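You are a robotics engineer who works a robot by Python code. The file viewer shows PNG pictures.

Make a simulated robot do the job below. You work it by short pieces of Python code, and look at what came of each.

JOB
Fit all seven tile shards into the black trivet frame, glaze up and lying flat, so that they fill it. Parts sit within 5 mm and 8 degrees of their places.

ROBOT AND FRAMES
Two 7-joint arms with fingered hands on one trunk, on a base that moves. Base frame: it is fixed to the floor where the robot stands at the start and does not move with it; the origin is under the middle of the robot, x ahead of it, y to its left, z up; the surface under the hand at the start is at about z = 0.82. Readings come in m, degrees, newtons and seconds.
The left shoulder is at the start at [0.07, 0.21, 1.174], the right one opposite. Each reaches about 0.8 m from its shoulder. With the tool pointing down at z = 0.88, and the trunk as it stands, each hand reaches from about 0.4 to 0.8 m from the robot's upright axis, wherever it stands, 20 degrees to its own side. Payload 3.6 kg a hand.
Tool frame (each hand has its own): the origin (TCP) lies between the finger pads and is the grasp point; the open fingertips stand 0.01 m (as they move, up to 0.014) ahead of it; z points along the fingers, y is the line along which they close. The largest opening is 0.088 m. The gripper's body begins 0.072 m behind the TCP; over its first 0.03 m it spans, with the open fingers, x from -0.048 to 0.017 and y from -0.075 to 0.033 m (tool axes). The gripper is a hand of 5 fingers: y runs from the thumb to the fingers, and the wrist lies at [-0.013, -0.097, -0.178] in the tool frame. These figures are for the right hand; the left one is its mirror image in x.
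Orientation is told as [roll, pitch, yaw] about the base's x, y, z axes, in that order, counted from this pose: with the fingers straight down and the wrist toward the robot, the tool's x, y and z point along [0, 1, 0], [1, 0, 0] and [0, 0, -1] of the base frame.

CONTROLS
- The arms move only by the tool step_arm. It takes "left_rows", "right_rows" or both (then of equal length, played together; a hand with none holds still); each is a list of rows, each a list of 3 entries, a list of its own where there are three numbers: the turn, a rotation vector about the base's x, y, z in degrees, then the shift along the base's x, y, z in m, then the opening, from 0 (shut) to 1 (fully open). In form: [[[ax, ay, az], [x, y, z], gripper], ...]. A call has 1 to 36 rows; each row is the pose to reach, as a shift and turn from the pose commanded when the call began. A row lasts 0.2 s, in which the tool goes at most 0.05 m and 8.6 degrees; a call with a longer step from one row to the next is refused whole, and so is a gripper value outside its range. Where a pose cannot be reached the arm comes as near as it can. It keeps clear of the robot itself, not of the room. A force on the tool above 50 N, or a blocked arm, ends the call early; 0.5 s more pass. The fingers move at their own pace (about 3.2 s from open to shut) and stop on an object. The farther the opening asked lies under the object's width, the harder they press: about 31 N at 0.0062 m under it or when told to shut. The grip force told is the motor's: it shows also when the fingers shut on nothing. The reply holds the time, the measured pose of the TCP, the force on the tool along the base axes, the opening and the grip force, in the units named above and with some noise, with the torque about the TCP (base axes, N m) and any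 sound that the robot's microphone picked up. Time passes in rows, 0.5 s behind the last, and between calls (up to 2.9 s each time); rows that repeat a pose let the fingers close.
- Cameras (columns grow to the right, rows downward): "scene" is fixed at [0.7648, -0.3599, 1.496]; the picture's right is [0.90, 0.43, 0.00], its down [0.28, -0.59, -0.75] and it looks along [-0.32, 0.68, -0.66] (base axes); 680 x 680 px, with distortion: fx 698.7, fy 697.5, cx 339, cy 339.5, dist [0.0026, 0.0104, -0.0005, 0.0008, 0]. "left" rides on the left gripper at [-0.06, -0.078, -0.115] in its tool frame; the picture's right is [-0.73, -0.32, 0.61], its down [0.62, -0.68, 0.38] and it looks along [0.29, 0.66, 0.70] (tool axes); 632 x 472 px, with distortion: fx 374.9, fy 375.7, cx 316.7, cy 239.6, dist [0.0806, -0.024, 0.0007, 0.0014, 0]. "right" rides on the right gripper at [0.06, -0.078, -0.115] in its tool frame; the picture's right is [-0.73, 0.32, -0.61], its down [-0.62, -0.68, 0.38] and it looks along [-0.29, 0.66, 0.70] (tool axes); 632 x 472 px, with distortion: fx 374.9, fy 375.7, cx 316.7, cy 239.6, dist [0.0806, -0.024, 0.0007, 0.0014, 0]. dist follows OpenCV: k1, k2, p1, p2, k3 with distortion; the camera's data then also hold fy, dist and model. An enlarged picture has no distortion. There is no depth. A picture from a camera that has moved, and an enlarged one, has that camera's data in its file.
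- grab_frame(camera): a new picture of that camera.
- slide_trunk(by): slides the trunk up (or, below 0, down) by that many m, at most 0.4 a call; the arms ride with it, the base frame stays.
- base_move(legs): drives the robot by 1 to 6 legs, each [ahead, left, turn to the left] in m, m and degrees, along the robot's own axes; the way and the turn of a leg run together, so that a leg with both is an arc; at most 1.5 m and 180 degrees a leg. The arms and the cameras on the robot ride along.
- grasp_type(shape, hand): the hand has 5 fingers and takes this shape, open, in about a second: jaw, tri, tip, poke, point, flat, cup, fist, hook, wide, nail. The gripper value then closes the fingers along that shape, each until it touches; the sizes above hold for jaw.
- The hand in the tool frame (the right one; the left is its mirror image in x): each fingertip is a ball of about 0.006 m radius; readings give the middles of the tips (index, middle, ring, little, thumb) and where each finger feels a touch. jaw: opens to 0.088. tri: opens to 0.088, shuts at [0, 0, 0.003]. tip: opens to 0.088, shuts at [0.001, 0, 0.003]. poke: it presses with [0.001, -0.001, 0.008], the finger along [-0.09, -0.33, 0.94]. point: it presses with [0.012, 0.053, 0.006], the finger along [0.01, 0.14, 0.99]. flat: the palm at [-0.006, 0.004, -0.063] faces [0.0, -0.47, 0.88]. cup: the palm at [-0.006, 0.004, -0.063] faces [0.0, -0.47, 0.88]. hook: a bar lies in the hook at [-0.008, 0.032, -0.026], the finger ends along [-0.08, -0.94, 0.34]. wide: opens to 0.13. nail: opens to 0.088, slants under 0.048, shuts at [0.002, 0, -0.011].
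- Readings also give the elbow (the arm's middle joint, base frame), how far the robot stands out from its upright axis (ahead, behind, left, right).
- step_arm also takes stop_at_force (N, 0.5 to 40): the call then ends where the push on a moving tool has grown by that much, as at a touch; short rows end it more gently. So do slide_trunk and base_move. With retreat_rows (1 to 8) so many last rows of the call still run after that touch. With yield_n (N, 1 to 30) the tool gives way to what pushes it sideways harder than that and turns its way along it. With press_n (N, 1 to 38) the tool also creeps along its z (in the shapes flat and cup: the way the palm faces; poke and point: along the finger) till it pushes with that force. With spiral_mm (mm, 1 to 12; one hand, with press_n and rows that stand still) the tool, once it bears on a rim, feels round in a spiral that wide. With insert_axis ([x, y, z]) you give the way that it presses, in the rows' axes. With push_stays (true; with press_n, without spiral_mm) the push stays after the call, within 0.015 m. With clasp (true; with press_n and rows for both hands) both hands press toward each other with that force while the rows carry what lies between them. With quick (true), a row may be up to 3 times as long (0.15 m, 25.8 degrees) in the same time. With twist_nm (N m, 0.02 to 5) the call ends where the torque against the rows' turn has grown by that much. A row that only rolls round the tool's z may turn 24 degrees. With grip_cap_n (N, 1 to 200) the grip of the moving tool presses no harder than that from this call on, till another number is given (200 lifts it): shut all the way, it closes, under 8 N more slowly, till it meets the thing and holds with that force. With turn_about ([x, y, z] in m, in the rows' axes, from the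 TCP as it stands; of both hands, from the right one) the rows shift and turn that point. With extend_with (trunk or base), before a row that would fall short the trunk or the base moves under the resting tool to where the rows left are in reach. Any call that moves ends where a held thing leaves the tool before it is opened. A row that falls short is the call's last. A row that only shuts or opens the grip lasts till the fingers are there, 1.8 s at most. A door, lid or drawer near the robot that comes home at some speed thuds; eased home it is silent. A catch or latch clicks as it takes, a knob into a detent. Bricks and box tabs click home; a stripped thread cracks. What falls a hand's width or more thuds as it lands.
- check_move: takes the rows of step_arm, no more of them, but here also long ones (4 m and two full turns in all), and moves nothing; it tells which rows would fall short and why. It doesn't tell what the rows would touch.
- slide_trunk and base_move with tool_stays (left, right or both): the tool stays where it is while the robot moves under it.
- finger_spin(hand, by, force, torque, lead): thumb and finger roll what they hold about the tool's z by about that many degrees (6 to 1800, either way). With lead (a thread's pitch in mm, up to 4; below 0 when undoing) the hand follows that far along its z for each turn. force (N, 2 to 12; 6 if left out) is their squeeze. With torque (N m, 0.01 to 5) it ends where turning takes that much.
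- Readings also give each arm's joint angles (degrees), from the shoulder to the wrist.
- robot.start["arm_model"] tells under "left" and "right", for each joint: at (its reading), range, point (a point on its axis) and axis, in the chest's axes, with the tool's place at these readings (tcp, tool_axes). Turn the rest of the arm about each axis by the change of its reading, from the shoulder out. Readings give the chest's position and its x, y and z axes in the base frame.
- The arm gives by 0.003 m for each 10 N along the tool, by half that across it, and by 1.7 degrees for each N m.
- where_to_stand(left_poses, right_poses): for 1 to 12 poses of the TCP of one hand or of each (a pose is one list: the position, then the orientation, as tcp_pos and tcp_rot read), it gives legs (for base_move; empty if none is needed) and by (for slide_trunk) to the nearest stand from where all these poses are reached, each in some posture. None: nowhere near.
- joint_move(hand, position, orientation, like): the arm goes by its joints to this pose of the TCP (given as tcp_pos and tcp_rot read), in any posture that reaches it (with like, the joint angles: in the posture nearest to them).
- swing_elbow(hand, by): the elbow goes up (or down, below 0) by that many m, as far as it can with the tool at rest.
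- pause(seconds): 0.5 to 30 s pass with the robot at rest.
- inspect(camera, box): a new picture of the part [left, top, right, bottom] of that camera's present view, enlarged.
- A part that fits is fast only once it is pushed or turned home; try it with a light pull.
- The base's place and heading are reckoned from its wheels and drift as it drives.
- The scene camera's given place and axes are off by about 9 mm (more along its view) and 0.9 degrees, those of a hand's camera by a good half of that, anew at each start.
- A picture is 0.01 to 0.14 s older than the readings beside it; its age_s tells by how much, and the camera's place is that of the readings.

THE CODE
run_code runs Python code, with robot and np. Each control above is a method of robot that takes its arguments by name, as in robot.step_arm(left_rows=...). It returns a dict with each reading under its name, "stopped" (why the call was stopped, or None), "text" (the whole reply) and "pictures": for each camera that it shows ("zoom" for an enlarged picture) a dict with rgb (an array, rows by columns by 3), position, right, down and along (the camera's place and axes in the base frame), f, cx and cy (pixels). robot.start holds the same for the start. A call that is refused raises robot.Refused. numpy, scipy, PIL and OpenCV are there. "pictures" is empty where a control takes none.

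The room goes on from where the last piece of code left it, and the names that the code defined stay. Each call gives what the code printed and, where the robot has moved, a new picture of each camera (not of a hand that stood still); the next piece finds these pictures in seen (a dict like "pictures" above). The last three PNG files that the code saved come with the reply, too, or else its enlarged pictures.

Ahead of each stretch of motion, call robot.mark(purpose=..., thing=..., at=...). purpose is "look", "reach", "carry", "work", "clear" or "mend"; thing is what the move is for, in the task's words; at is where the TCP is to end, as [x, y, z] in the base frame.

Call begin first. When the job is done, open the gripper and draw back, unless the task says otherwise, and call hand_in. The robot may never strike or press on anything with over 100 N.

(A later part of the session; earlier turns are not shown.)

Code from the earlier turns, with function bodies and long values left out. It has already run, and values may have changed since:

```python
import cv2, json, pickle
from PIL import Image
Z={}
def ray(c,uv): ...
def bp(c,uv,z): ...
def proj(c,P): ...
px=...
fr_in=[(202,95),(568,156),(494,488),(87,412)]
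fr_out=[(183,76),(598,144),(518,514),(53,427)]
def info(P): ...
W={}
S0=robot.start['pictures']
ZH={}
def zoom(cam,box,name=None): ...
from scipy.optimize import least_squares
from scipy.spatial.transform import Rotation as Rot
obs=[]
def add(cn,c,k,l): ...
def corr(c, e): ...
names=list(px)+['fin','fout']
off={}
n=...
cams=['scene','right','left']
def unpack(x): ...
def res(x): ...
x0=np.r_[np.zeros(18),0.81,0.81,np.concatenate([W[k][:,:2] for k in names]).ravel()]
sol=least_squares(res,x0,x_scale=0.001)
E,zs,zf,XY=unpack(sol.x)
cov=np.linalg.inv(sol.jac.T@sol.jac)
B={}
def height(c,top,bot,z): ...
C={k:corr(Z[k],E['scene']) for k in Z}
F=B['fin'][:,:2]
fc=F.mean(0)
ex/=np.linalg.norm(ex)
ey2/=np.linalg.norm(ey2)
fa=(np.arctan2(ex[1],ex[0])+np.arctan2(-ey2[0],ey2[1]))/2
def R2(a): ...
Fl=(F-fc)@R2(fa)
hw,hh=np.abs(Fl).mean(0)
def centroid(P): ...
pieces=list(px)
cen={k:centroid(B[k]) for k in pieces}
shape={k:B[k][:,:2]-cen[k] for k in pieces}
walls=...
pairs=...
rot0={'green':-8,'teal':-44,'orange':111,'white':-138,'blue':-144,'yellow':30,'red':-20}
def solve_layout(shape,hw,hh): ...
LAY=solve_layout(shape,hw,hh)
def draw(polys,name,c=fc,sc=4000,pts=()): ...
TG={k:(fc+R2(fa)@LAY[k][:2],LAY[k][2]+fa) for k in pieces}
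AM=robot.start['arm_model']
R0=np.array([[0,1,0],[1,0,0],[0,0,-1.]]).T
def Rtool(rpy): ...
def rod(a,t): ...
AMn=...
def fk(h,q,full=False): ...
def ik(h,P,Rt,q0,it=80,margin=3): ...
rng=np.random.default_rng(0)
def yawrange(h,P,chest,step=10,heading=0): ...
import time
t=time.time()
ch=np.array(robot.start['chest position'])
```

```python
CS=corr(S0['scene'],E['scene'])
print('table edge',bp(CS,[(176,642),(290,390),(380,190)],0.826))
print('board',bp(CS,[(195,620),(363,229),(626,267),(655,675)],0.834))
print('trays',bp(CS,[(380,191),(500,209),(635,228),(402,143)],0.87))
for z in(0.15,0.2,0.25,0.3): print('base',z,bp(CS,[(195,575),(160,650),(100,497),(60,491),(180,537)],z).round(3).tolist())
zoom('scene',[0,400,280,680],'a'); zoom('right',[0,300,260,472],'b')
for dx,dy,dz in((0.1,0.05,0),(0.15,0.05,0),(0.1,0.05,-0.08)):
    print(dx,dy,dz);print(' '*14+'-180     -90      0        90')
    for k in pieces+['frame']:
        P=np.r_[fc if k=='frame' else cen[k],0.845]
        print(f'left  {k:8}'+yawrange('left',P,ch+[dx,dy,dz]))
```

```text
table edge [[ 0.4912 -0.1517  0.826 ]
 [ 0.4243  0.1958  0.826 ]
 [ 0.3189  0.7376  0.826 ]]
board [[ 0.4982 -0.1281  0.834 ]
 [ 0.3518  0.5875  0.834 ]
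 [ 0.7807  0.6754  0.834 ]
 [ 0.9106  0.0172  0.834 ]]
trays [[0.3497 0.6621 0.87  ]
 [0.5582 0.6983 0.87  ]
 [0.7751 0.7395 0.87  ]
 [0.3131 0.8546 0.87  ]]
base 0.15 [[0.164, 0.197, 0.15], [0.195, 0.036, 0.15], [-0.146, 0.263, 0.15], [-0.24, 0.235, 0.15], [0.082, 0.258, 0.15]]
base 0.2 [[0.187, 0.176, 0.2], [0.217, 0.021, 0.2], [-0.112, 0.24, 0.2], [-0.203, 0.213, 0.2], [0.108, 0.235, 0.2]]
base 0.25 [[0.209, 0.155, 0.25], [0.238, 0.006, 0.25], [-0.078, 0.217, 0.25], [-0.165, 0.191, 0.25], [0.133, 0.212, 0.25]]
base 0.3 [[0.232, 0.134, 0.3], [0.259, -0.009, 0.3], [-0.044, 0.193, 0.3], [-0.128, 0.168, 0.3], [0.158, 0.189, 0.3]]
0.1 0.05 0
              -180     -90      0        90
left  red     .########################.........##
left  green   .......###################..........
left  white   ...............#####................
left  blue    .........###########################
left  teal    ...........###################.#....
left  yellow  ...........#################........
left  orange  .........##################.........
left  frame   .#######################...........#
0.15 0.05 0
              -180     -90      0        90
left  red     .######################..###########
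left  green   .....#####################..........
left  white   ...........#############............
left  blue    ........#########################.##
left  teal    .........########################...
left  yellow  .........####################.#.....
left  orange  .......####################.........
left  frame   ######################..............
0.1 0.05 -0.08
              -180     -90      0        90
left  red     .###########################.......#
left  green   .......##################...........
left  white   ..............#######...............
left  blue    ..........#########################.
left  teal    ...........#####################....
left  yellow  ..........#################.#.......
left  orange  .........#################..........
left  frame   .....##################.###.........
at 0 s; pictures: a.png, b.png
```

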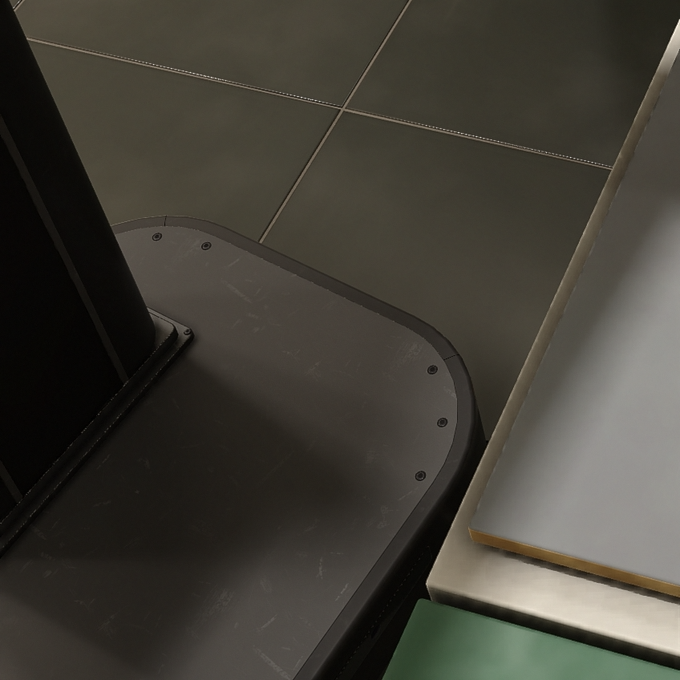

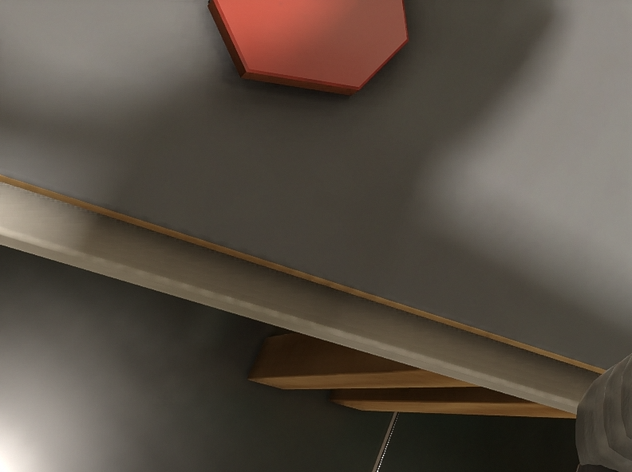

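```python
def edge_n(P,e):
    p,q=P[e],P[(e+1)%len(P)]; d=(q-p)/np.linalg.norm(q-p); return p,q,d,np.array([-d[1],d[0]])
def wrap(a): return (a+180)%360-180
# fingers' edge per shard (thumb opposite)
opts={'green':[1],'yellow':[1],'teal':[2,1],'orange':[3,1],'white':[1],'blue':[2,4],'red':[1,3]}
def yaws(k,e):
    n=edge_n(shape[k],e)[3]; y=np.degrees(np.arctan2(n[1],n[0])); return y,y+np.degrees(TG[k][1])
for k in opts: print(k,[(e,np.round(yaws(k,e))) for e in opts[k]])
seeds=[AMn['left']['at'],[60,30,0,60,0,0,0],[90,20,90,90,90,-60,60],[90,60,60,80,0,-60,-60],[90,60,60,80,-90,60,90],[110,20,90,90,-60,60,-90],[120,40,100,90,60,-60,-120]]
def marg(P,yaw,chest,heading):
    Rh=Rot.from_euler('z',heading,degrees=True).as_matrix(); p=Rh.T@(P-chest); R=Rh.T@Rtool([0,0,yaw]); best=-1
    for s in seeds:
        q=s
        for m in (2,8,14,22):
            q,ok=ik('left',p,R,q,it=30,margin=m)
            if not ok: break
            best=max(best,m)
        if best==22: break
    return best
t=time.time()
for st in [(0.16,0.05,0,0),(0.18,0.0,0,0),(0.18,0.0,0,0.05),(0.16,0.1,0,0.0),(0.16,0.1,-15,0),(0.14,0.1,-25,0),(0.14,0.1,-25,0.06),(0.12,0.16,-35,0.03)]:
    c=np.array([st[0],st[1],1.174+st[3]]); s=''
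    for k in opts:
        for e in opts[k]:
            y0,y1=yaws(k,e)
            s+=f' {k[:3]}{e}:{marg(np.r_[cen[k],.845],y0,c,st[2])}/{marg(np.r_[TG[k][0],.856],y1,c,st[2])}'
    print(st,s)
print(time.time()-t)
zoom('scene',[225,0,345,110],'a'); zoom('scene',[190,240,320,370],'b')
```

```text
green [(1, array([19., 11.]))]
yellow [(1, array([-18.,  11.]))]
teal [(2, array([-35., -79.])), (1, array([55., 11.]))]
orange [(3, array([-112.,   -1.])), (1, array([  5., 116.]))]
white [(1, array([ -31., -169.]))]
blue [(2, array([ -25., -169.])), (4, array([148.,   3.]))]
red [(1, array([12., -8.])), (3, array([ -98., -118.]))]
(0.16, 0.05, 0, 0)  gre1:14/8 yel1:22/8 tea2:22/22 tea1:14/8 ora3:8/-1 ora1:22/-1 whi1:22/2 blu2:22/8 blu4:14/2 red1:2/8 red3:22/14
(0.18, 0.0, 0, 0)  gre1:14/8 yel1:22/14 tea2:22/22 tea1:14/2 ora3:8/-1 ora1:22/-1 whi1:22/8 blu2:22/14 blu4:22/8 red1:-1/8 red3:14/8
(0.18, 0.0, 0, 0.05)  gre1:14/14 yel1:22/22 tea2:22/22 tea1:22/8 ora3:8/2 ora1:22/-1 whi1:22/8 blu2:22/14 blu4:22/14 red1:2/14 red3:22/14
(0.16, 0.1, 0, 0.0)  gre1:14/8 yel1:22/8 tea2:22/22 tea1:8/2 ora3:14/-1 ora1:22/-1 whi1:22/8 blu2:22/2 blu4:8/-1 red1:8/2 red3:22/14
(0.16, 0.1, -15, 0)  gre1:8/2 yel1:22/2 tea2:22/14 tea1:14/-1 ora3:22/-1 ora1:14/-1 whi1:22/14 blu2:22/22 blu4:22/-1 red1:2/-1 red3:14/22
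(0.14, 0.1, -25, 0)  gre1:8/-1 yel1:22/2 tea2:22/14 tea1:22/-1 ora3:22/-1 ora1:14/-1 whi1:22/22 blu2:14/22 blu4:22/-1 red1:-1/-1 red3:8/22
(0.14, 0.1, -25, 0.06)  gre1:8/8 yel1:22/8 tea2:22/22 tea1:22/2 ora3:22/-1 ora1:22/-1 whi1:22/22 blu2:14/22 blu4:22/2 red1:2/8 red3:14/22
(0.12, 0.16, -35, 0.03)  gre1:8/2 yel1:22/2 tea2:22/14 tea1:22/-1 ora3:22/-1 ora1:14/-1 whi1:22/22 blu2:14/22 blu4:22/-1 red1:-1/-1 red3:14/22
6.97335410118103
at 0 s; pictures: a.png, b.png
```

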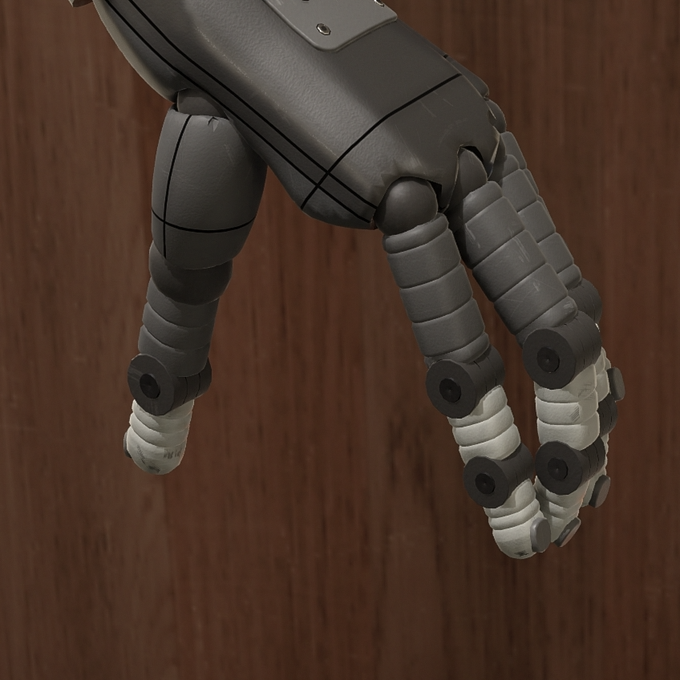

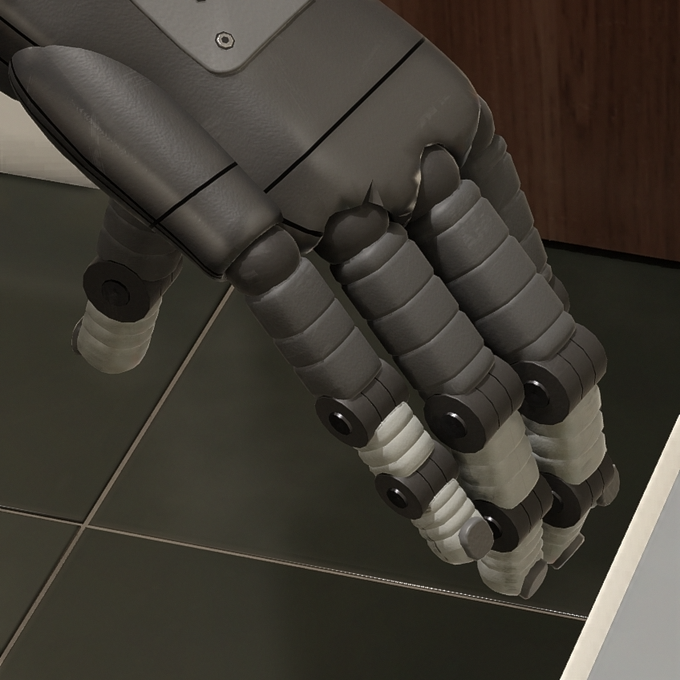

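```python
def ik_track(h,P,Rt,q0,it=25):
    m=AMn[h]; q=np.array(q0,float); lo,hi=m['rng'].T
    for i in range(it):
        p,R,A,Pp=fk(h,q,True)
        e=np.r_[P-p,0.2*Rot.from_matrix(Rt@R.T).as_rotvec()]
        J=np.r_[np.cross(A,p-Pp).T,0.2*A.T]
        Jp=J.T@np.linalg.inv(J@J.T+1e-4*np.eye(6))
        dq=np.degrees(Jp@e)
        if i<it-4:
            g=np.exp(-(q-lo)/12)-np.exp(-(hi-q)/12)
            nv=np.linalg.svd(J)[2][-1]; dq+=nv*np.clip(nv@g*15,-1.5,1.5)
        dq*=min(1,10/(np.abs(dq).max()+1e-9)); q=np.clip(q+dq,lo,hi)
    return q,np.linalg.norm(e),min((q-lo).min(),(hi-q).min()),Pp[3]
seq=[('blue',2),('teal',2),('yellow',1),('orange',3),('white',1),('green',1),('red',3)]
def simstand(st,seq,verbose=False,it=8):
    c=np.array([st[0],st[1],1.174+st[3]]); Rh=Rot.from_euler('z',st[2],degrees=True).as_matrix()
    q=AMn['left']['at']; P=c+Rh@AMn['left']['tcp']; y=st[2]; s=''
    for k,e in seq:
        y0,y1=yaws(k,e); s+=f' {k[:3]}{e}:'
        for P2,y2 in((np.r_[cen[k],.845],y0),(np.r_[TG[k][0],.856],y1)):
            n=int(max(np.linalg.norm(P2-P)/.04,abs(y2-y)/12))+1; worst=0
            for u in np.linspace(0,1,n+1)[1:]:
                q,err,mg,el=ik_track('left',Rh.T@(P+(P2-P)*u+[0,0,.04*np.sin(np.pi*u)]-c),Rh.T@Rtool([0,0,y+(y2-y)*u]),q,it)
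                worst=max(worst,err)
            P,y=P2,y2; s+=f'{mg:.0f}'+('!' if worst>.002 else '')+'/'
            if verbose: print(k,y2.round(),q.round(),round(worst,4),(c+Rh@el).round(2))
    return s
t=time.time()
for st in [(0.18,0.0,0,0.05),(0.18,0.0,0,0.1),(0.18,0.0,0,0.14),(0.16,0.0,0,0.1),(0.14,0.0,0,0.08),(0.17,0.03,11,0.08),(0.18,-0.03,11,0.08),(0.16,0.0,-10,0.1),(0.14,0.0,-10,0.1),(0.16,0.05,0,0.12)]:
    print(st,simstand(st,seq))
print(simstand((0.16,0.0,0,0.1),seq,True))
print(time.time()-t)
```

```text
(0.18, 0.0, 0, 0.05)  blu2:17/0!/ tea2:26!/39/ yel1:43/22/ ora3:4/7/ whi1:46/0!/ gre1:0!/19/ red3:27/11/
(0.18, 0.0, 0, 0.1)  blu2:0!/2/ tea2:22/43/ yel1:47/30/ ora3:2/15/ whi1:42/4/ gre1:1/26/ red3:29/16/
(0.18, 0.0, 0, 0.14)  blu2:0!/2!/ tea2:22/43/ yel1:49/36/ ora3:5!/22/ whi1:38/6/ gre1:4/33/ red3:0!/12!/
(0.16, 0.0, 0, 0.1)  blu2:0!/2!/ tea2:23/40/ yel1:45/32/ ora3:2!/18/ whi1:38/2/ gre1:4/30/ red3:30/14/
(0.14, 0.0, 0, 0.08)  blu2:10/1!/ tea2:24/37/ yel1:43/33/ ora3:0!/0!/ whi1:0!/0!/ gre1:0!/0!/ red3:0!/0!/
(0.17, 0.03, 11, 0.08)  blu2:48/2!/ tea2:31/40/ yel1:36/30/ ora3:0!/0!/ whi1:0!/0!/ gre1:0!/0!/ red3:0!/0!/
(0.18, -0.03, 11, 0.08)  blu2:32/1!/ tea2:26!/33/ yel1:39/35/ ora3:0!/0!/ whi1:0!/0!/ gre1:0!/0!/ red3:0!/0!/
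(0.16, 0.0, -10, 0.1)  blu2:0!/3!/ tea2:8/33/ yel1:57/30/ ora3:3/15/ whi1:52/4/ gre1:0/26/ red3:31/18/
(0.14, 0.0, -10, 0.1)  blu2:0!/2!/ tea2:11/34/ yel1:54/32/ ora3:0!/17/ whi1:51/3/ gre1:3/29/ red3:35/16/
(0.16, 0.05, 0, 0.12)  blu2:4/3/ tea2:27/47/ yel1:47/30/ ora3:5!/18/ whi1:27/6/ gre1:3/29/ red3:0!/9!/
blue -25.0 [  57.   83. -106.   73.  164.  -25.  -93.] 0.0065 [0.28 0.51 1.23]
blue -169.0 [  81.   62. -125.   84.  110.  -79. -155.] 0.0036 [0.39 0.47 1.23]
teal -35.0 [ 56.  63. -91.  54. 141. -37. -77.] 0.0 [0.37 0.47 1.18]
teal -79.0 [ 56.  71. -93.  94. 121. -41. -83.] 0.0 [0.33 0.49 1.2 ]
yellow -18.0 [  67.   52. -102.   71.   81.  -19.    7.] 0.0 [0.42 0.43 1.19]
yellow 11.0 [ 47.  84. -94. 112.  12. -35.  89.] 0.0 [0.27 0.51 1.23]
orange -112.0 [  66.   17.  -92.   18.  126.  -79. -121.] 0.0126 [0.51 0.24 1.15]
orange -1.0 [ 41.  81. -95. 126.  -0. -45.  90.] 0.0 [0.28 0.51 1.22]
white -31.0 [ 66.  15. -95.  46.  76. -29.   6.] 0.0 [0.5  0.26 1.15]
white -169.0 [  78.   61. -120.   92.  107.  -79. -146.] 0.0 [0.39 0.47 1.22]
green 19.0 [ 58.  22. -93.  87.  22. -77.  99.] 0.0 [0.48 0.29 1.12]
green 11.0 [  64.   76. -111.  114.   12.  -44.   95.] 0.0 [0.32 0.5  1.22]
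red -98.0 [  72.   49. -117.  106.  103.  -29.  -61.] 0.0 [0.43 0.42 1.2 ]
red -118.0 [  68.   67. -106.   81.  126.  -67. -122.] 0.0 [0.36 0.48 1.21]
 blu2:0!/2!/ tea2:23/40/ yel1:45/32/ ora3:2!/18/ whi1:38/2/ gre1:4/30/ red3:30/14/
2.9463255405426025
at 0 s; pictures: none, as the robot has not moved
```

```python
from scipy.optimize import minimize
def best_marg(P,yaw,st,q0):
    c=np.array([st[0],st[1],1.174+st[3]]); Rh=Rot.from_euler('z',st[2],degrees=True).as_matrix()
    p=Rh.T@(P-c); Rt=Rh.T@Rtool([0,0,yaw]); lo,hi=AMn['left']['rng'].T
    def ce(x):
        pp,R=fk('left',x[:7]*57.3); return np.r_[pp-p,0.2*Rot.from_matrix(R@Rt.T).as_rotvec()]
    def cj(x):
        pp,R,A,Pp=fk('left',x[:7]*57.3,True); return np.c_[np.r_[np.cross(A,pp-Pp).T,0.2*A.T],np.zeros(6)]
    lo=lo.copy(); lo[3]=20
    G=np.r_[np.c_[np.eye(7),-np.ones(7)],np.c_[-np.eye(7),-np.ones(7)]]; g0=np.r_[-lo,hi]/57.3
    s=minimize(lambda x:-x[7],np.r_[np.array(q0)/57.3,0],jac=lambda x:-np.eye(8)[7],constraints=[dict(type='eq',fun=ce,jac=cj),dict(type='ineq',fun=lambda x:G@x+g0,jac=lambda x:G)],method='SLSQP',options=dict(maxiter=40,ftol=1e-4))
    return (s.x[7]*57.3 if np.linalg.norm(ce(s.x))<1e-3 else -99),s.x[:7]*57.3
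Q0={'blue':[[57,83,-106,73,150,-25,-93],[81,62,-125,84,110,-79,-155]],'teal':[[56,63,-91,54,141,-37,-77],[56,71,-93,94,121,-41,-83]],'yellow':[[67,52,-102,71,81,-19,7],[47,84,-94,112,12,-35,89]],'orange':[[66,17,-92,28,126,-79,-121],[41,81,-95,126,0,-45,90]],'white':[[66,15,-95,46,76,-29,6],[78,61,-120,92,107,-79,-146]],'green':[[58,22,-93,87,22,-77,99],[64,76,-111,114,12,-44,95]],'red':[[72,49,-117,106,103,-29,-61],[68,67,-106,81,126,-67,-122]]}
def evalst(st,which=None):
    o={}
    for k,e in seq:
        y=yaws(k,e)
        for i,P in enumerate((np.r_[cen[k],.845],np.r_[TG[k][0],.865])):
            if which and (k,i) not in which: continue
            o[k[:3]+str(i)]=round(best_marg(P,y[i],st,Q0[k][i])[0])
    return o
crit=[('blue',1),('orange',0),('orange',1),('white',0),('white',1),('green',0)]
t=time.time(); out=[]
for x in (0.16,0.19):
  for y in (0.0,0.04,0.08):
    for hd in (-15,0):
      for dz in (0.06,0.11,0.16):
        o=evalst((x,y,hd,dz),crit); out.append((min(o.values()),(x,y,hd,dz),o))
for o in sorted(out,key=lambda a:-a[0])[:20]: print(o)
print(time.time()-t)
```

```text
(14, (0.19, 0.0, -15, 0.16), {'blu1': 14, 'ora0': 19, 'ora1': 21, 'whi0': 47, 'whi1': 19, 'gre0': 14})
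(13, (0.19, 0.04, -15, 0.16), {'blu1': 18, 'ora0': 22, 'ora1': 18, 'whi0': 44, 'whi1': 20, 'gre0': 13})
(13, (0.19, 0.08, -15, 0.16), {'blu1': 20, 'ora0': 25, 'ora1': 16, 'whi0': 41, 'whi1': 22, 'gre0': 13})
(12, (0.16, 0.08, -15, 0.16), {'blu1': 18, 'ora0': 12, 'ora1': 18, 'whi0': 29, 'whi1': 20, 'gre0': 16})
(10, (0.19, 0.04, 0, 0.11), {'blu1': 10, 'ora0': 14, 'ora1': 12, 'whi0': 35, 'whi1': 12, 'gre0': 15})
(10, (0.19, 0.08, 0, 0.11), {'blu1': 12, 'ora0': 16, 'ora1': 10, 'whi0': 29, 'whi1': 14, 'gre0': 15})
(9, (0.16, 0.04, -15, 0.11), {'blu1': 9, 'ora0': 18, 'ora1': 11, 'whi0': 45, 'whi1': 12, 'gre0': 14})
(8, (0.16, 0.04, -15, 0.16), {'blu1': 17, 'ora0': 8, 'ora1': 20, 'whi0': 33, 'whi1': 19, 'gre0': 16})
(8, (0.16, 0.08, -15, 0.11), {'blu1': 12, 'ora0': 21, 'ora1': 8, 'whi0': 42, 'whi1': 15, 'gre0': 14})
(8, (0.19, 0.0, 0, 0.11), {'blu1': 8, 'ora0': 10, 'ora1': 14, 'whi0': 38, 'whi1': 10, 'gre0': 15})
(8, (0.19, 0.04, -15, 0.11), {'blu1': 10, 'ora0': 24, 'ora1': 8, 'whi0': 50, 'whi1': 13, 'gre0': 11})
(7, (0.16, 0.0, -15, 0.11), {'blu1': 7, 'ora0': 14, 'ora1': 14, 'whi0': 47, 'whi1': 10, 'gre0': 14})
(7, (0.19, 0.0, -15, 0.11), {'blu1': 7, 'ora0': 21, 'ora1': 12, 'whi0': 52, 'whi1': 11, 'gre0': 11})
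(6, (0.19, 0.08, -15, 0.11), {'blu1': 12, 'ora0': 26, 'ora1': 6, 'whi0': 48, 'whi1': 16, 'gre0': 11})
(5, (0.16, 0.04, 0, 0.06), {'blu1': 5, 'ora0': 7, 'ora1': 7, 'whi0': 32, 'whi1': 8, 'gre0': 16})
(5, (0.16, 0.08, 0, 0.06), {'blu1': 7, 'ora0': 9, 'ora1': 5, 'whi0': 26, 'whi1': 10, 'gre0': 16})
(3, (0.19, 0.0, -15, 0.06), {'blu1': 14, 'ora0': 21, 'ora1': 3, 'whi0': 48, 'whi1': 22, 'gre0': 9})
(3, (0.19, 0.0, 0, 0.06), {'blu1': 3, 'ora0': 13, 'ora1': 6, 'whi0': 47, 'whi1': 5, 'gre0': 14})
(3, (0.19, 0.04, 0, 0.06), {'blu1': 5, 'ora0': 16, 'ora1': 3, 'whi0': 42, 'whi1': 8, 'gre0': 14})
(2, (0.16, 0.0, 0, 0.06), {'blu1': 3, 'ora0': 2, 'ora1': 10, 'whi0': 35, 'whi1': 5, 'gre0': 17})
1.1795179843902588
at 0 s; pictures: none, as the robot has not moved
```

```python
CR=corr(S0['right'],E['right']); CL=corr(S0['left'],E['left'])
print('leg feet',bp(CR,[(106,443),(113,426),(137,449)],0.0))
print('floor seen up to',bp(CR,[(0,392),(50,406),(100,420)],0.0),bp(CL,[(631,212),(560,278),(480,350),(410,415)],0.0))
print(evalst((0.185,0.04,0,0.115)))
def ease(n): 
    u=np.arange(1,n+1)/n; return u*u*(3-2*u)
rowsR=[[[0,0,0],(np.array([-0.12,-0.36,0.0])*u).tolist(),1.0] for u in ease(13)]
print(robot.check_move(right_rows=rowsR)['text'])
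```

```text
leg feet [[ 0.5128 -0.0886  0.    ]
 [ 0.5488 -0.079   0.    ]
 [ 0.5311 -0.1634  0.    ]]
floor seen up to [[ 0.5072  0.173   0.    ]
 [ 0.5259  0.0706  0.    ]
 [ 0.547  -0.0437  0.    ]] [[ 0.7206 -0.0094  0.    ]
 [ 0.6719  0.2403  0.    ]
 [ 0.62    0.5503  0.    ]
 [ 0.5694  0.8561  0.    ]]
{'blu0': 40, 'blu1': 10, 'tea0': 48, 'tea1': 42, 'yel0': 56, 'yel1': 25, 'ora0': 10, 'ora1': 13, 'whi0': 31, 'whi1': 13, 'gre0': 16, 'gre1': 23, 'red0': 36, 'red1': 25}
right hand would fall short: row 8, 9, 10, 11, 12, 13 (row 8: joint 4 at its end (1 is at the shoulder); short by 0.018 m and 0.0 degrees; the last pose is in reach with the trunk moved by -0.1 m; with extend_with the robot looks for a place from which the rows are in reach)
right fingertips at the last pose, as now bent (base frame): [[0.397, -0.285, 1.062], [0.398, -0.299, 1.061], [0.398, -0.313, 1.064], [0.396, -0.326, 1.08], [0.298, -0.29, 1.063]]
at 0 s; pictures: scene
```

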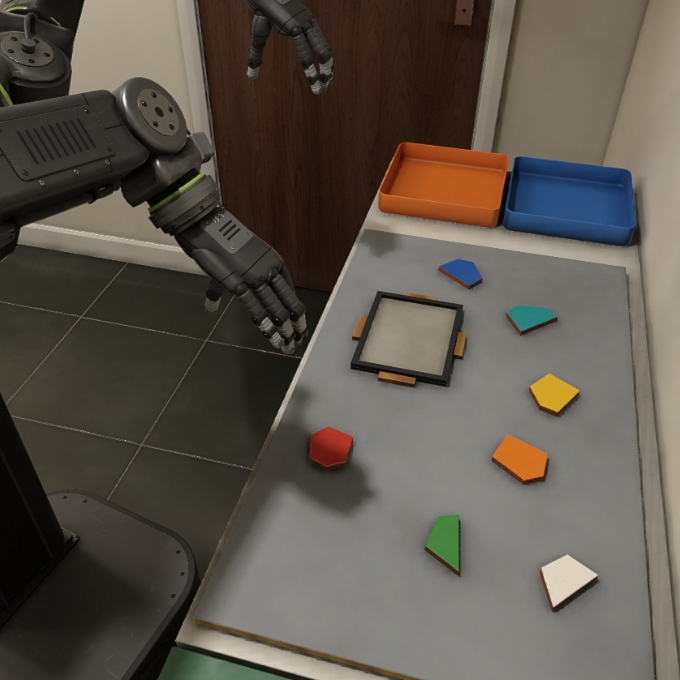

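```python
rowsR=[[[0,0,0],(np.array([-0.07,-0.36,-0.05])*u).tolist(),1.0] for u in ease(13)]
c=robot.check_move(right_rows=rowsR); print(c['text'])
if 'fall short' not in c['text'] or 'no row' in c['text']:
    robot.mark(purpose='clear',thing='right hand away from the shards and trivet frame',at=[0.399,-0.289,1.014])
    r=robot.step_arm(right_rows=rowsR); print(r['stopped'],r['right_tcp_pos'],r['right_elbow'],r['stands out'])
    robot.mark(purpose='reach',thing='blue tile shard',at=[0.493,0.464,1.265])
    r=robot.slide_trunk(by=0.115); print(r['stopped'])
    r=robot.base_move(legs=[[0.183,0.04,0]]); print(r['text'])
```

```text
every row is in reach
right fingertips at the last pose, as now bent (base frame): [[0.447, -0.285, 1.012], [0.448, -0.299, 1.011], [0.448, -0.313, 1.014], [0.446, -0.326, 1.03], [0.348, -0.29, 1.013]]
None [0.3989, -0.2898, 1.0154] [0.1028, -0.5168, 1.1774] [0.462, 0.267, 0.535, 0.582]
None
time: 7.4
left_tcp_pos: [0.5012, 0.4653, 1.2642]
left_tcp_rot: [-0.1, 0.2, 0.1]
left_contact_force: [0.6, -0.3, 0.3]
left_wrist_torque: [0.02, 0.0, -0.01]
left_grip_width: 0.0878
left_grip_force: 0.0
left_shape: jaw
left_fingertips: [[-0.0053, 0.0487, 0.0018], [0.0097, 0.0502, 0.0035], [0.0221, 0.0491, 0.0], [0.0364, 0.0482, -0.0161], [-0.0002, -0.0502, 0.0008]]
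left_joint angles: [63.8, 127.5, -42.2, 129.6, 111.7, -62.9, 12.4]
left_elbow: [0.1122, 0.5065, 1.3815]
right_tcp_pos: [0.5898, -0.2488, 1.1285]
right_tcp_rot: [-0.2, 0.2, 0.1]
right_contact_force: [0.3, 0.0, -0.1]
right_wrist_torque: [0.02, -0.01, 0.01]
right_grip_width: 0.0877
right_grip_force: 0.1
right_shape: jaw
right_fingertips: [[0.0051, 0.0494, 0.0028], [-0.0088, 0.05, 0.0034], [-0.0235, 0.0499, 0.0003], [-0.0353, 0.0479, -0.0156], [0.0004, -0.0499, 0.001]]
right_joint angles: [131.1, 89.3, -126.2, 142.2, -116.3, 71.0, -122.7]
right_elbow: [0.2927, -0.4783, 1.2913]
trunk travel left (down, up): [-0.824, 0.116]
robot x, y, heading: [0.1938, 0.0406, 0.1]
stands out: [0.464, 0.267, 0.536, 0.582]
chest position: [0.194, 0.0425, 1.288]
chest axes: [[1.0, 0.0008, -0.0023], [-0.0008, 1.0, -0.0005], [0.0023, 0.0005, 1.0]]
at 7 s; pictures: scene, right, left
```

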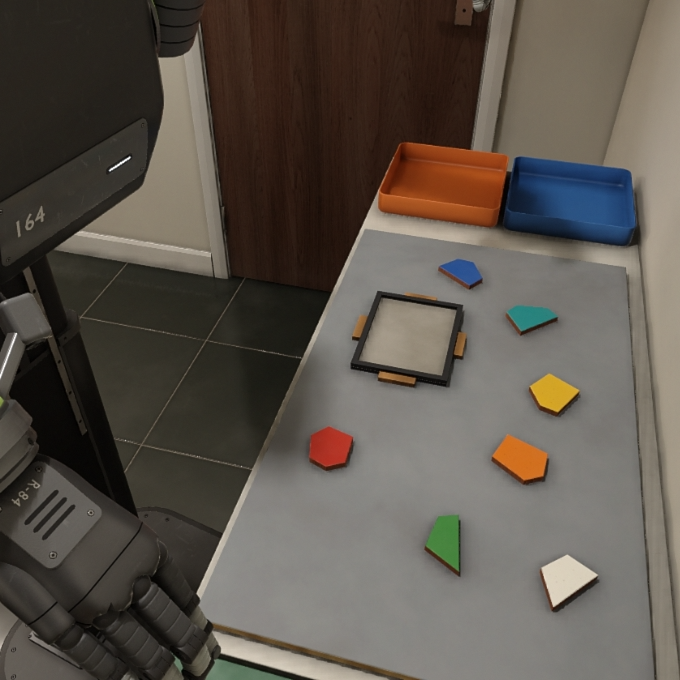

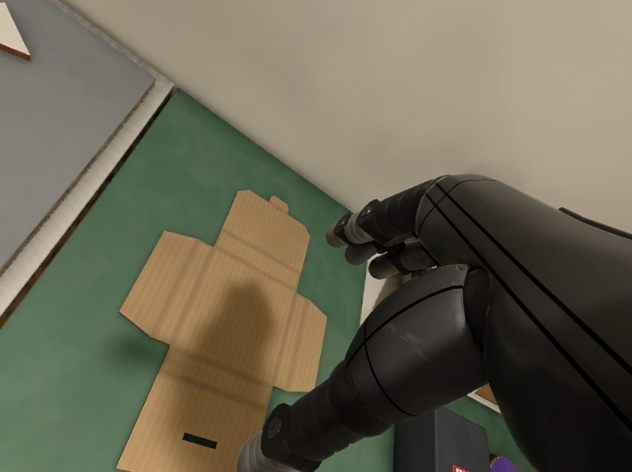

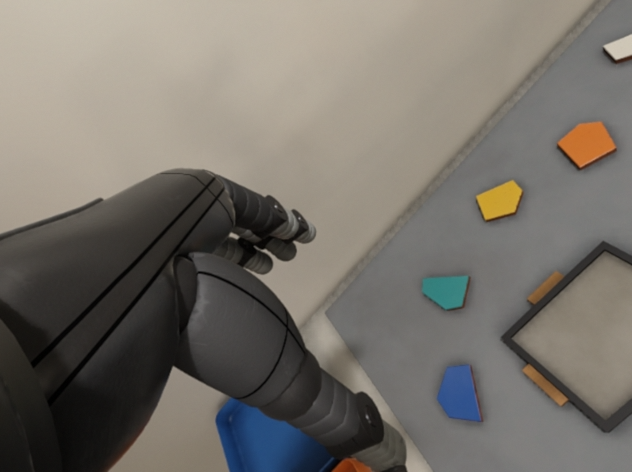

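```python
from scipy.ndimage import map_coordinates, gaussian_filter1d
LAST=r
def glaze(rgb,k):
    hsv=cv2.cvtColor(np.clip(rgb,0,255).astype(np.uint8).reshape(-1,1,3),cv2.COLOR_RGB2HSV).reshape(rgb.shape).astype(float)
    h,s,v=hsv[...,0]*2,hsv[...,1]/255,hsv[...,2]
    if k=='red': return ((h<13)|(h>345))&(s>.35)&(v>50)
    if k=='orange': return (h>19)&(h<36)&(s>.55)&(v>80)
    if k=='yellow': return (h>38)&(h<58)&(s>.5)&(v>70)
    if k=='green': return (h>85)&(h<140)&(s>.28)&(v>35)
    if k=='teal': return (h>155)&(h<195)&(s>.28)&(v>35)
    if k=='blue': return (h>205)&(h<240)&(s>.28)&(v>35)
    if k=='white': return (h>15)&(h<60)&(s>.07)&(s<.32)&(v>185)
def inset(P,b):
    n=len(P); out=[]
    for i in range(n):
        n1=edge_n(P,(i-1)%n)[3]; n2=edge_n(P,i)[3]
        out.append(P[i]-b*(n1+n2)/(1+n1@n2))
    return np.array(out)
def poly3(sh,pose):
    # pose: x,y,z(of the bevel's lower edge),yaw,tiltx,tilty
    R=Rot.from_rotvec([pose[4],pose[5],0]).as_matrix()@rod([0,0,1.],pose[3])
    lo=np.c_[sh,np.zeros(len(sh))]@R.T+pose[:3]; up=np.c_[inset(sh,.0009),np.full(len(sh),.0008)]@R.T+pose[:3]
    return lo,up
def edist(c,lo,up,ei,uv):
    ds=[]
    for P in (lo,up):
        Q=proj(c,P); d=np.roll(Q,-1,0)-Q; d/=np.linalg.norm(d,axis=1)[:,None]; n=np.c_[d[:,1],-d[:,0]]
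        ds.append(((uv-Q[ei])*n[ei]).sum(1))
    return np.minimum(*ds)
def pxmm(c,P): return c['f']/((np.array(P[:3])-c['position'])@c['along'])/1000
def edge_obs(c,k,lo,wmm,ns=24):
    img=cv2.GaussianBlur(c['rgb'].astype(np.float32),(0,0),0.8); H,Wd=img.shape[:2]
    Q=proj(c,lo); s=pxmm(c,lo.mean(0)); w=max(3,wmm*s); dl=max(2.5,0.45*s); EI=[];UV=[]
    ts=np.arange(-w-dl,w+dl+.01,.5); m=int(round(dl*2))
    for i in range(len(Q)):
        p,q=Q[i],Q[(i+1)%len(Q)]; d=(q-p)/np.linalg.norm(q-p); n=np.array([d[1],-d[0]])
        for u in np.linspace(.1,.9,ns):
            pts=p+(q-p)*u+ts[:,None]*n
            if pts.min()<1 or pts[:,0].max()>Wd-2 or pts[:,1].max()>H-2: continue
            pr=np.stack([map_coordinates(img[...,j],[pts[:,1],pts[:,0]],order=1) for j in range(3)],1)
            g=np.linalg.norm(gaussian_filter1d(pr,1.5,axis=0,order=1),axis=1)
            gl=glaze(pr,k); ok=np.zeros(len(ts),bool); ok[m:-m]=gl[:-2*m]
            if k not in('orange','red'): ok[m:-m]&=~gl[2*m:]
            gg=g*ok; j=gg.argmax()
            if gg[j]<1.5 or g[j]<g[j-1] or g[j]<g[j+1]: continue
            o=0.5*(g[j-1]-g[j+1])/(g[j-1]-2*g[j]+g[j+1]-1e-9)
            EI.append(i);UV.append(p+(q-p)*u+(ts[j]+o*.5)*n)
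    return np.array(EI,int),np.array(UV).reshape(-1,2)
def fit_pose(cs,k,pose,free=(0,1,3),ws=(4,2,0.8),name=None,prior=None):
    pose=np.array(pose,float); free=list(free); p00=pose.copy()
    for w in ws:
        lo,up=poly3(shape[k],pose); O=[edge_obs(c,k,lo,w) for c in cs]
        def f(x):
            p=pose.copy();p[free]=x; lo,up=poly3(shape[k],p)
            rr=[edist(c,lo,up,*o)/pxmm(c,p) for c,o in zip(cs,O) if len(o[0])]
            rr.append((x-p00[free])/np.array([.05,.05,.05,1,.5,.5])[free]*.1)
            return np.concatenate(rr)
        s=least_squares(f,pose[free],loss='cauchy',f_scale=w/6,x_scale=np.array([.001,.001,.001,.03,.03,.03])[free]); pose[free]=s.x
    if name:
        ims=[]
        for c,o in zip(cs,O):
            im=c['rgb'].copy(); cv2.polylines(im,[(proj(c,poly3(shape[k],pose)[0])*16).astype(np.int32)],True,(255,0,255),1,cv2.LINE_AA,4)
            for uv in o[1]: cv2.circle(im,(int(round(uv[0])),int(round(uv[1]))),2,(255,255,0),-1)
            ims.append(im)
        montage(ims,name)
    return pose,O,np.median(np.abs(s.fun))
def montage(ims,name):
    H=max(i.shape[0] for i in ims); Image.fromarray(np.hstack([np.pad(i,((0,H-i.shape[0]),(0,0),(0,0))) for i in ims])).save(name+'.png')
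def zoom_at(cam,c,P,pad=1.25,minpx=40):
    Q=proj(c,P); H,Wd=c['rgb'].shape[:2]; m=(Q.max(0)+Q.min(0))/2; h=np.maximum((Q.max(0)-Q.min(0))*pad/2,minpx/2)
    if cam=='scene': h[:]=h.max()
    b=[max(0,m[0]-h[0]),max(0,m[1]-h[1]),min(Wd,m[0]+h[0]),min(H,m[1]+h[1])]
    if b[2]-b[0]<20 or b[3]-b[1]<20: return None
    return zoom(cam,b)
def mask_init(c,k,pose):
    m=glaze(c['rgb'],k).astype(np.uint8); n,lab,st,ce=cv2.connectedComponentsWithStats(m); j=1+st[1:,4].argmax()
    p=np.array(pose,float); p[:2]=bp(c,ce[j],p[2])[0,:2]; return p
POSE={k:np.r_[cen[k],zs,0,0,0] for k in pieces}
EO=[] # edge observations of lying shards: cam, view id, camdict, shard, edge ids, uv
for k in pieces:
    p,O,m=fit_pose([C[k]],k,POSE[k]); print(k,((p-POSE[k])*1000).round(2)[:4],len(O[0][0]),round(m,3)); EO.append(('scene',0,Z[k],k,*O[0]))
VIEW={}
def add_view(vid,ks,rd,init=True):
    c0=corr(robot.grab_frame(camera='left')['pictures']['left'],E['left']); ims=[]
    VIEW[vid]=rd
    for k in ks:
        z=zoom_at('left',c0,poly3(shape[k],POSE[k])[0],pad=1.6 if init else 1.25); c=corr(z,E['left'])
        p,O,m=fit_pose([c],k,mask_init(c,k,POSE[k]) if init else POSE[k],free=(0,1,2,3),name='v_'+k); print(k,((p-POSE[k])*1000).round(2)[:4],len(O[0][0]),round(m,3),z['position'],z['along']); EO.append(('left',vid,z,k,*O[0]))
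add_view(1,['blue','teal','yellow','orange'],LAST)
print(robot.grab_frame(camera='left').keys())
```

```text
red [-0.08 -0.06  0.   -2.24] 144 0.048
green [-0.03 -0.11  0.    0.75] 96 0.027
white [-0.06 -0.01  0.   -0.46] 96 0.025
blue [-0.21 -0.1   0.    1.39] 120 0.028
teal [-0.1  -0.02  0.    0.26] 120 0.037
yellow [-0.06  0.08  0.    0.47] 120 0.043
orange [-0.08 -0.04  0.    1.1 ] 120 0.056
blue [ 7.18  1.74  2.68 -1.8 ] 120 0.086 [0.424  0.4049 1.3786] [ 0.6542  0.2891 -0.6989]
teal [ 8.61  2.16 -1.59 -4.32] 120 0.04 [0.424  0.4049 1.3786] [ 0.6542  0.2891 -0.6989]
yellow [6.68 1.91 2.52 0.91] 120 0.078 [0.424  0.4049 1.3786] [ 0.6542  0.2891 -0.6989]
orange [ 6.47  2.12  2.66 -0.54] 96 0.014 [0.424  0.4049 1.3786] [ 0.6542  0.2891 -0.6989]
dict_keys(['stopped', 'text', 'taken', 'pictures'])
at 7 s; pictures: v_teal.png, v_yellow.png, v_orange.png
```

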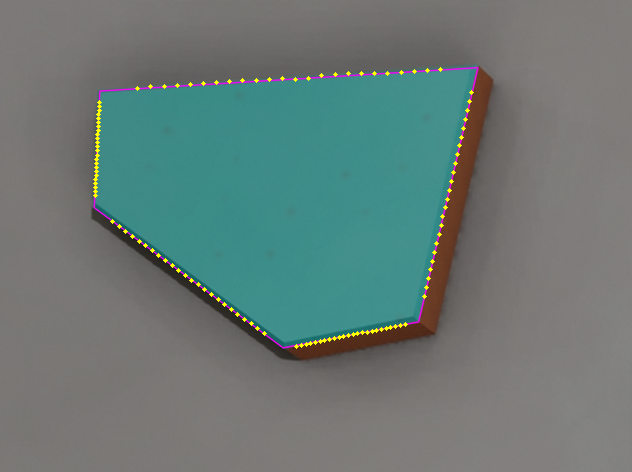

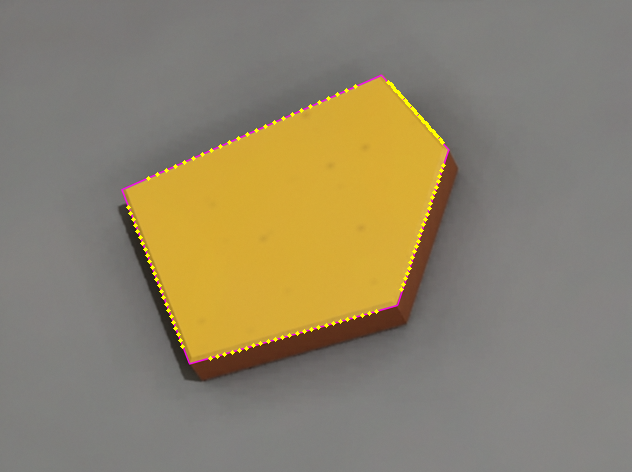

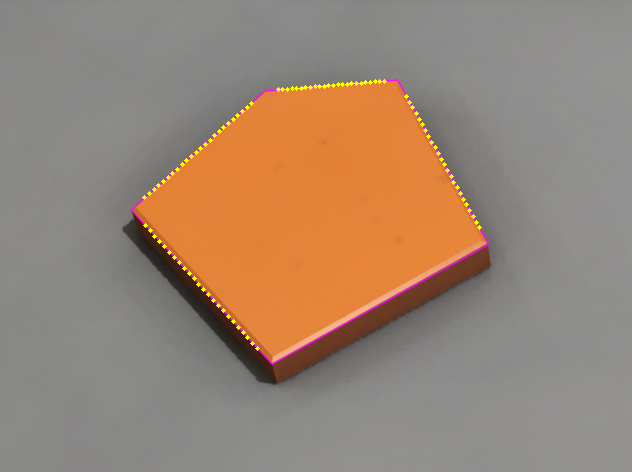

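```python
CMD=dict(p=np.array(LAST['left_tcp_pos']),R=Rtool(LAST['left_tcp_rot']),yaw=0.1,pitch=0.2,roll=-0.1,g=1.0)
def sm(u): u=np.clip(u,0,1); return u*u*(3-2*u)
def mkrows(path):
    rows=[]
    for p,rpy,g in path:
        rv=Rot.from_matrix(Rtool(rpy)@CMD['R'].T).as_rotvec(degrees=True)
        rows.append([rv.round(3).tolist(),(np.array(p)-CMD['p']).round(5).tolist(),float(round(g,4))])
    return rows
def show(r):
    print('stop',r['stopped'],'| t',r['time'],'pos',r['left_tcp_pos'],'rot',r['left_tcp_rot'],'F',r['left_contact_force'],'w',r['left_grip_width'],'gf',r['left_grip_force'])
    print('  cmd',CMD['p'].round(4),round(CMD['yaw'],1),'q',r['left_joint angles'],'chest z',r['chest position'][2]); print('  tips',(np.array(r['left_fingertips'])*1000).round(1).tolist())
    for k in r:
        if k not in robot.start and k!='taken': print('  ',k,r[k])
def play(path,check=True,**kw):
    global LAST
    rows=mkrows(path)
    if check:
        t=robot.check_move(left_rows=rows)['text']
        if 'every row is in reach' not in t: print('NOT MOVED:',t); return None
    r=robot.step_arm(left_rows=rows,**kw); LAST=r
    p,rpy,g=path[-1]
    CMD.update(p=np.array(p,float),R=Rtool(rpy),roll=rpy[0],pitch=rpy[1],yaw=rpy[2],g=g)
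    if r['stopped'] or 'press_n' in kw: CMD['p']=np.array(r['left_tcp_pos'])
    show(r); return r
def cur_rpy(): return np.array([CMD['roll'],CMD['pitch'],CMD['yaw']])
def line(p,yaw=None,g=None,n=None,pitch=None,roll=None,v=0.03):
    p=np.array(p,float); a=cur_rpy(); b=np.array([a[0] if roll is None else roll,a[1] if pitch is None else pitch,a[2] if yaw is None else yaw]); g=CMD['g'] if g is None else g
    if n is None: n=int(np.ceil(max(np.linalg.norm(p-CMD['p'])/v,abs(b[2]-a[2])/5.4,2)))
    return [(CMD['p']+(p-CMD['p'])*u,a+(b-a)*u,g) for u in ease(n)]
def grasp_plan(k,e,s):
    # fingers on edge e; s = distance of the pinch line from the edge's first vertex. Shard's own axes.
    P=shape[k]; p,q,d,n=edge_n(P,e); a=p+d*s; best=None
    for j in range(len(P)):
        pj,qj,dj,nj=edge_n(P,j)
        if nj@n<-0.3:
            t=(0.006-(a-pj)@nj)/(-n@nj); cc=a-n*t; u=(cc-pj)@dj
            if 0<u<np.linalg.norm(qj-pj): best=(j,t-0.006,u,np.linalg.norm(qj-pj)-u)
    j,w,u1,u2=best; c=a-n*w/2
    print(k,'fingers e',e,'room',round((s-.009)*1e3,1),round((np.linalg.norm(q-p)-s-.005)*1e3,1),'thumb e',j,'room',round(u1*1e3,1),round(u2*1e3,1),'width',round(w*1e3,1),'COM off',round(-(c@d)*1e3,1),round(-(c@n)*1e3,1))
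    return dict(c=c,yaw=np.degrees(np.arctan2(n[1],n[0])),w=w)
GP={'blue':grasp_plan('blue',2,0.015),'yellow':grasp_plan('yellow',1,0.025),'teal':grasp_plan('teal',2,0.051),'orange':grasp_plan('orange',3,0.020),'white':grasp_plan('white',1,0.030),'green':grasp_plan('green',1,0.030),'red':grasp_plan('red',3,0.014)}
drift=np.array([0.008,0.002])
g=GP['blue']; pk=cen['blue']+g['c']+drift
robot.mark(purpose='reach',thing='blue tile shard',at=[float(pk[0]),float(pk[1]),0.845])
r=robot.grasp_type(shape='tri',hand='left'); show(r)
play(line(np.r_[pk+[-0.012,-0.005],0.97],yaw=-19,pitch=0,roll=0))
```

```text
blue fingers e 2 room 6.0 9.6 thumb e 4 room 14.5 24.9 width 64.4 COM off -6.3 -1.2
yellow fingers e 1 room 16.0 23.6 thumb e 4 room 13.4 26.1 width 49.2 COM off 1.9 1.4
teal fingers e 2 room 42.0 13.7 thumb e 4 room 10.0 13.9 width 47.0 COM off -15.5 2.9
orange fingers e 3 room 11.0 22.0 thumb e 0 room 38.1 13.9 width 49.6 COM off 2.6 0.6
white fingers e 1 room 21.0 29.3 thumb e 3 room 12.9 21.8 width 36.3 COM off 0.1 2.0
green fingers e 1 room 21.0 34.8 thumb e 3 room 11.8 28.6 width 31.4 COM off 2.5 2.0
red fingers e 3 room 5.0 5.1 thumb e 0 room 19.8 14.7 width 54.9 COM off -0.3 -0.6
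stop None | t 8.3 pos [0.4974, 0.4654, 1.2656] rot [0.0, 0.1, 0.2] F [0.6, -0.3, -0.6] w 0.0862 gf 0.0
  cmd [0.5012 0.4653 1.2642] 0.1 q [63.8, 127.6, -42.2, 129.6, 111.7, -62.9, 12.4] chest z 1.2875
  tips [[-7.7, 48.4, 2.3], [6.8, 49.7, 3.5], [20.6, -6.8, -41.8], [31.0, -7.2, -46.5], [-0.2, -50.2, 0.8]]
stop None | t 11.9 pos [0.5396, 0.5267, 0.9688] rot [0.0, 0.0, -19.2] F [0.1, -0.4, -0.8] w 0.0862 gf 0.1
  cmd [0.5444 0.5271 0.97  ] -19.0 q [63.3, 106.0, -97.2, 109.0, 110.4, -22.4, -35.3] chest z 1.288
  tips [[-7.7, 48.4, 2.3], [6.8, 49.7, 3.5], [21.1, -6.3, -46.5], [30.6, -7.4, -51.9], [-0.2, -50.2, 0.8]]
   left joints allow a turn about the tool's z of [80.0, 0.0]
at 12 s; pictures: scene, left
```

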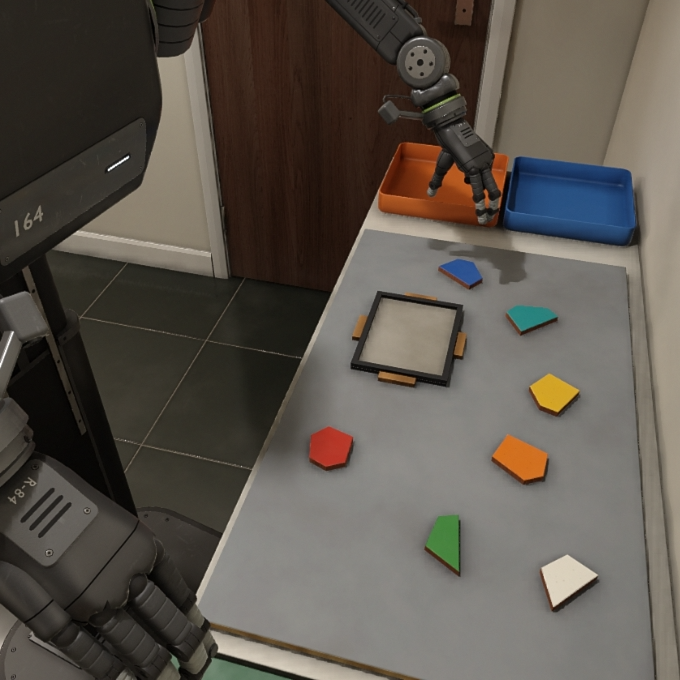

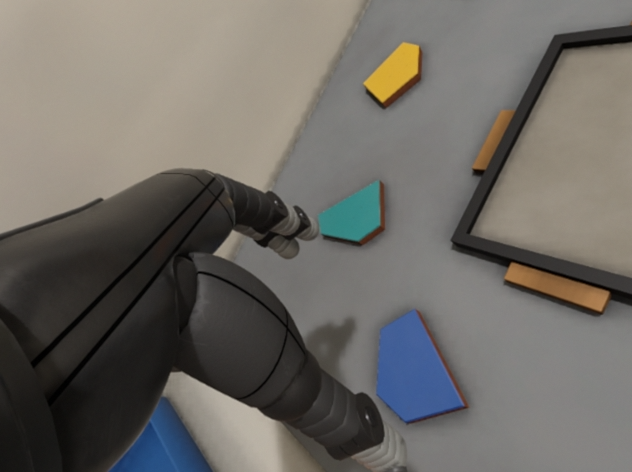

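```python
print(LAST['robot x, y, heading'],LAST['chest position'])
CMD['p']=np.array([0.5402,0.527,0.9695])
add_view(2,['blue','teal','yellow'],LAST)
def tips_w(r): return np.array(r['left_tcp_pos'])+np.array(r['left_fingertips'])[[0,1,4]]@Rtool(r['left_tcp_rot']).T
for i in range(3):
    c=robot.grab_frame(camera='left')['pictures']['left']; print(c['position'],c['along'],c['right'])
zt2=zoom_at('scene',CS,tips_w(LAST),pad=1.8); Image.fromarray(zt2['rgb']).save('a.png'); print(proj(corr(zt2,E['scene']),tips_w(LAST)), zt2['position'])
zl2=zoom('left',[250,190,350,270],'b'); print(proj(corr(zl2,E['left']),tips_w(LAST)))
```

```text
[0.1937, 0.0405, 0.1] [0.1914, 0.0428, 1.288]
blue [ 7.88  4.1  -0.05 -1.31] 114 0.061 [0.4482 0.4945 1.0836] [ 0.7151  0.0602 -0.6964]
teal [ 8.44  3.78 -1.6  -5.13] 120 0.054 [0.4482 0.4945 1.0836] [ 0.7151  0.0602 -0.6964]
yellow [ 7.31  4.06 -0.79 -0.08] 120 0.017 [0.4482 0.4945 1.0836] [ 0.7151  0.0602 -0.6964]
[0.4482 0.4945 1.0836] [ 0.7151  0.0602 -0.6964] [-0.544  -0.5778 -0.6085]
[0.4482 0.4945 1.0836] [ 0.7151  0.0602 -0.6964] [-0.544  -0.5778 -0.6085]
[0.4482 0.4945 1.0836] [ 0.7151  0.0602 -0.6964] [-0.544  -0.5778 -0.6085]
[[485.2743 429.1302]
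 [529.0989 411.4321]
 [152.9405 245.637 ]] [ 0.7648 -0.3599  1.496 ]
[[ 328.9712  246.1121]
 [ 211.5802  350.7682]
 [ 770.5674 1559.4917]]
at 12 s; pictures: v_yellow.png, a.png, b.png
```

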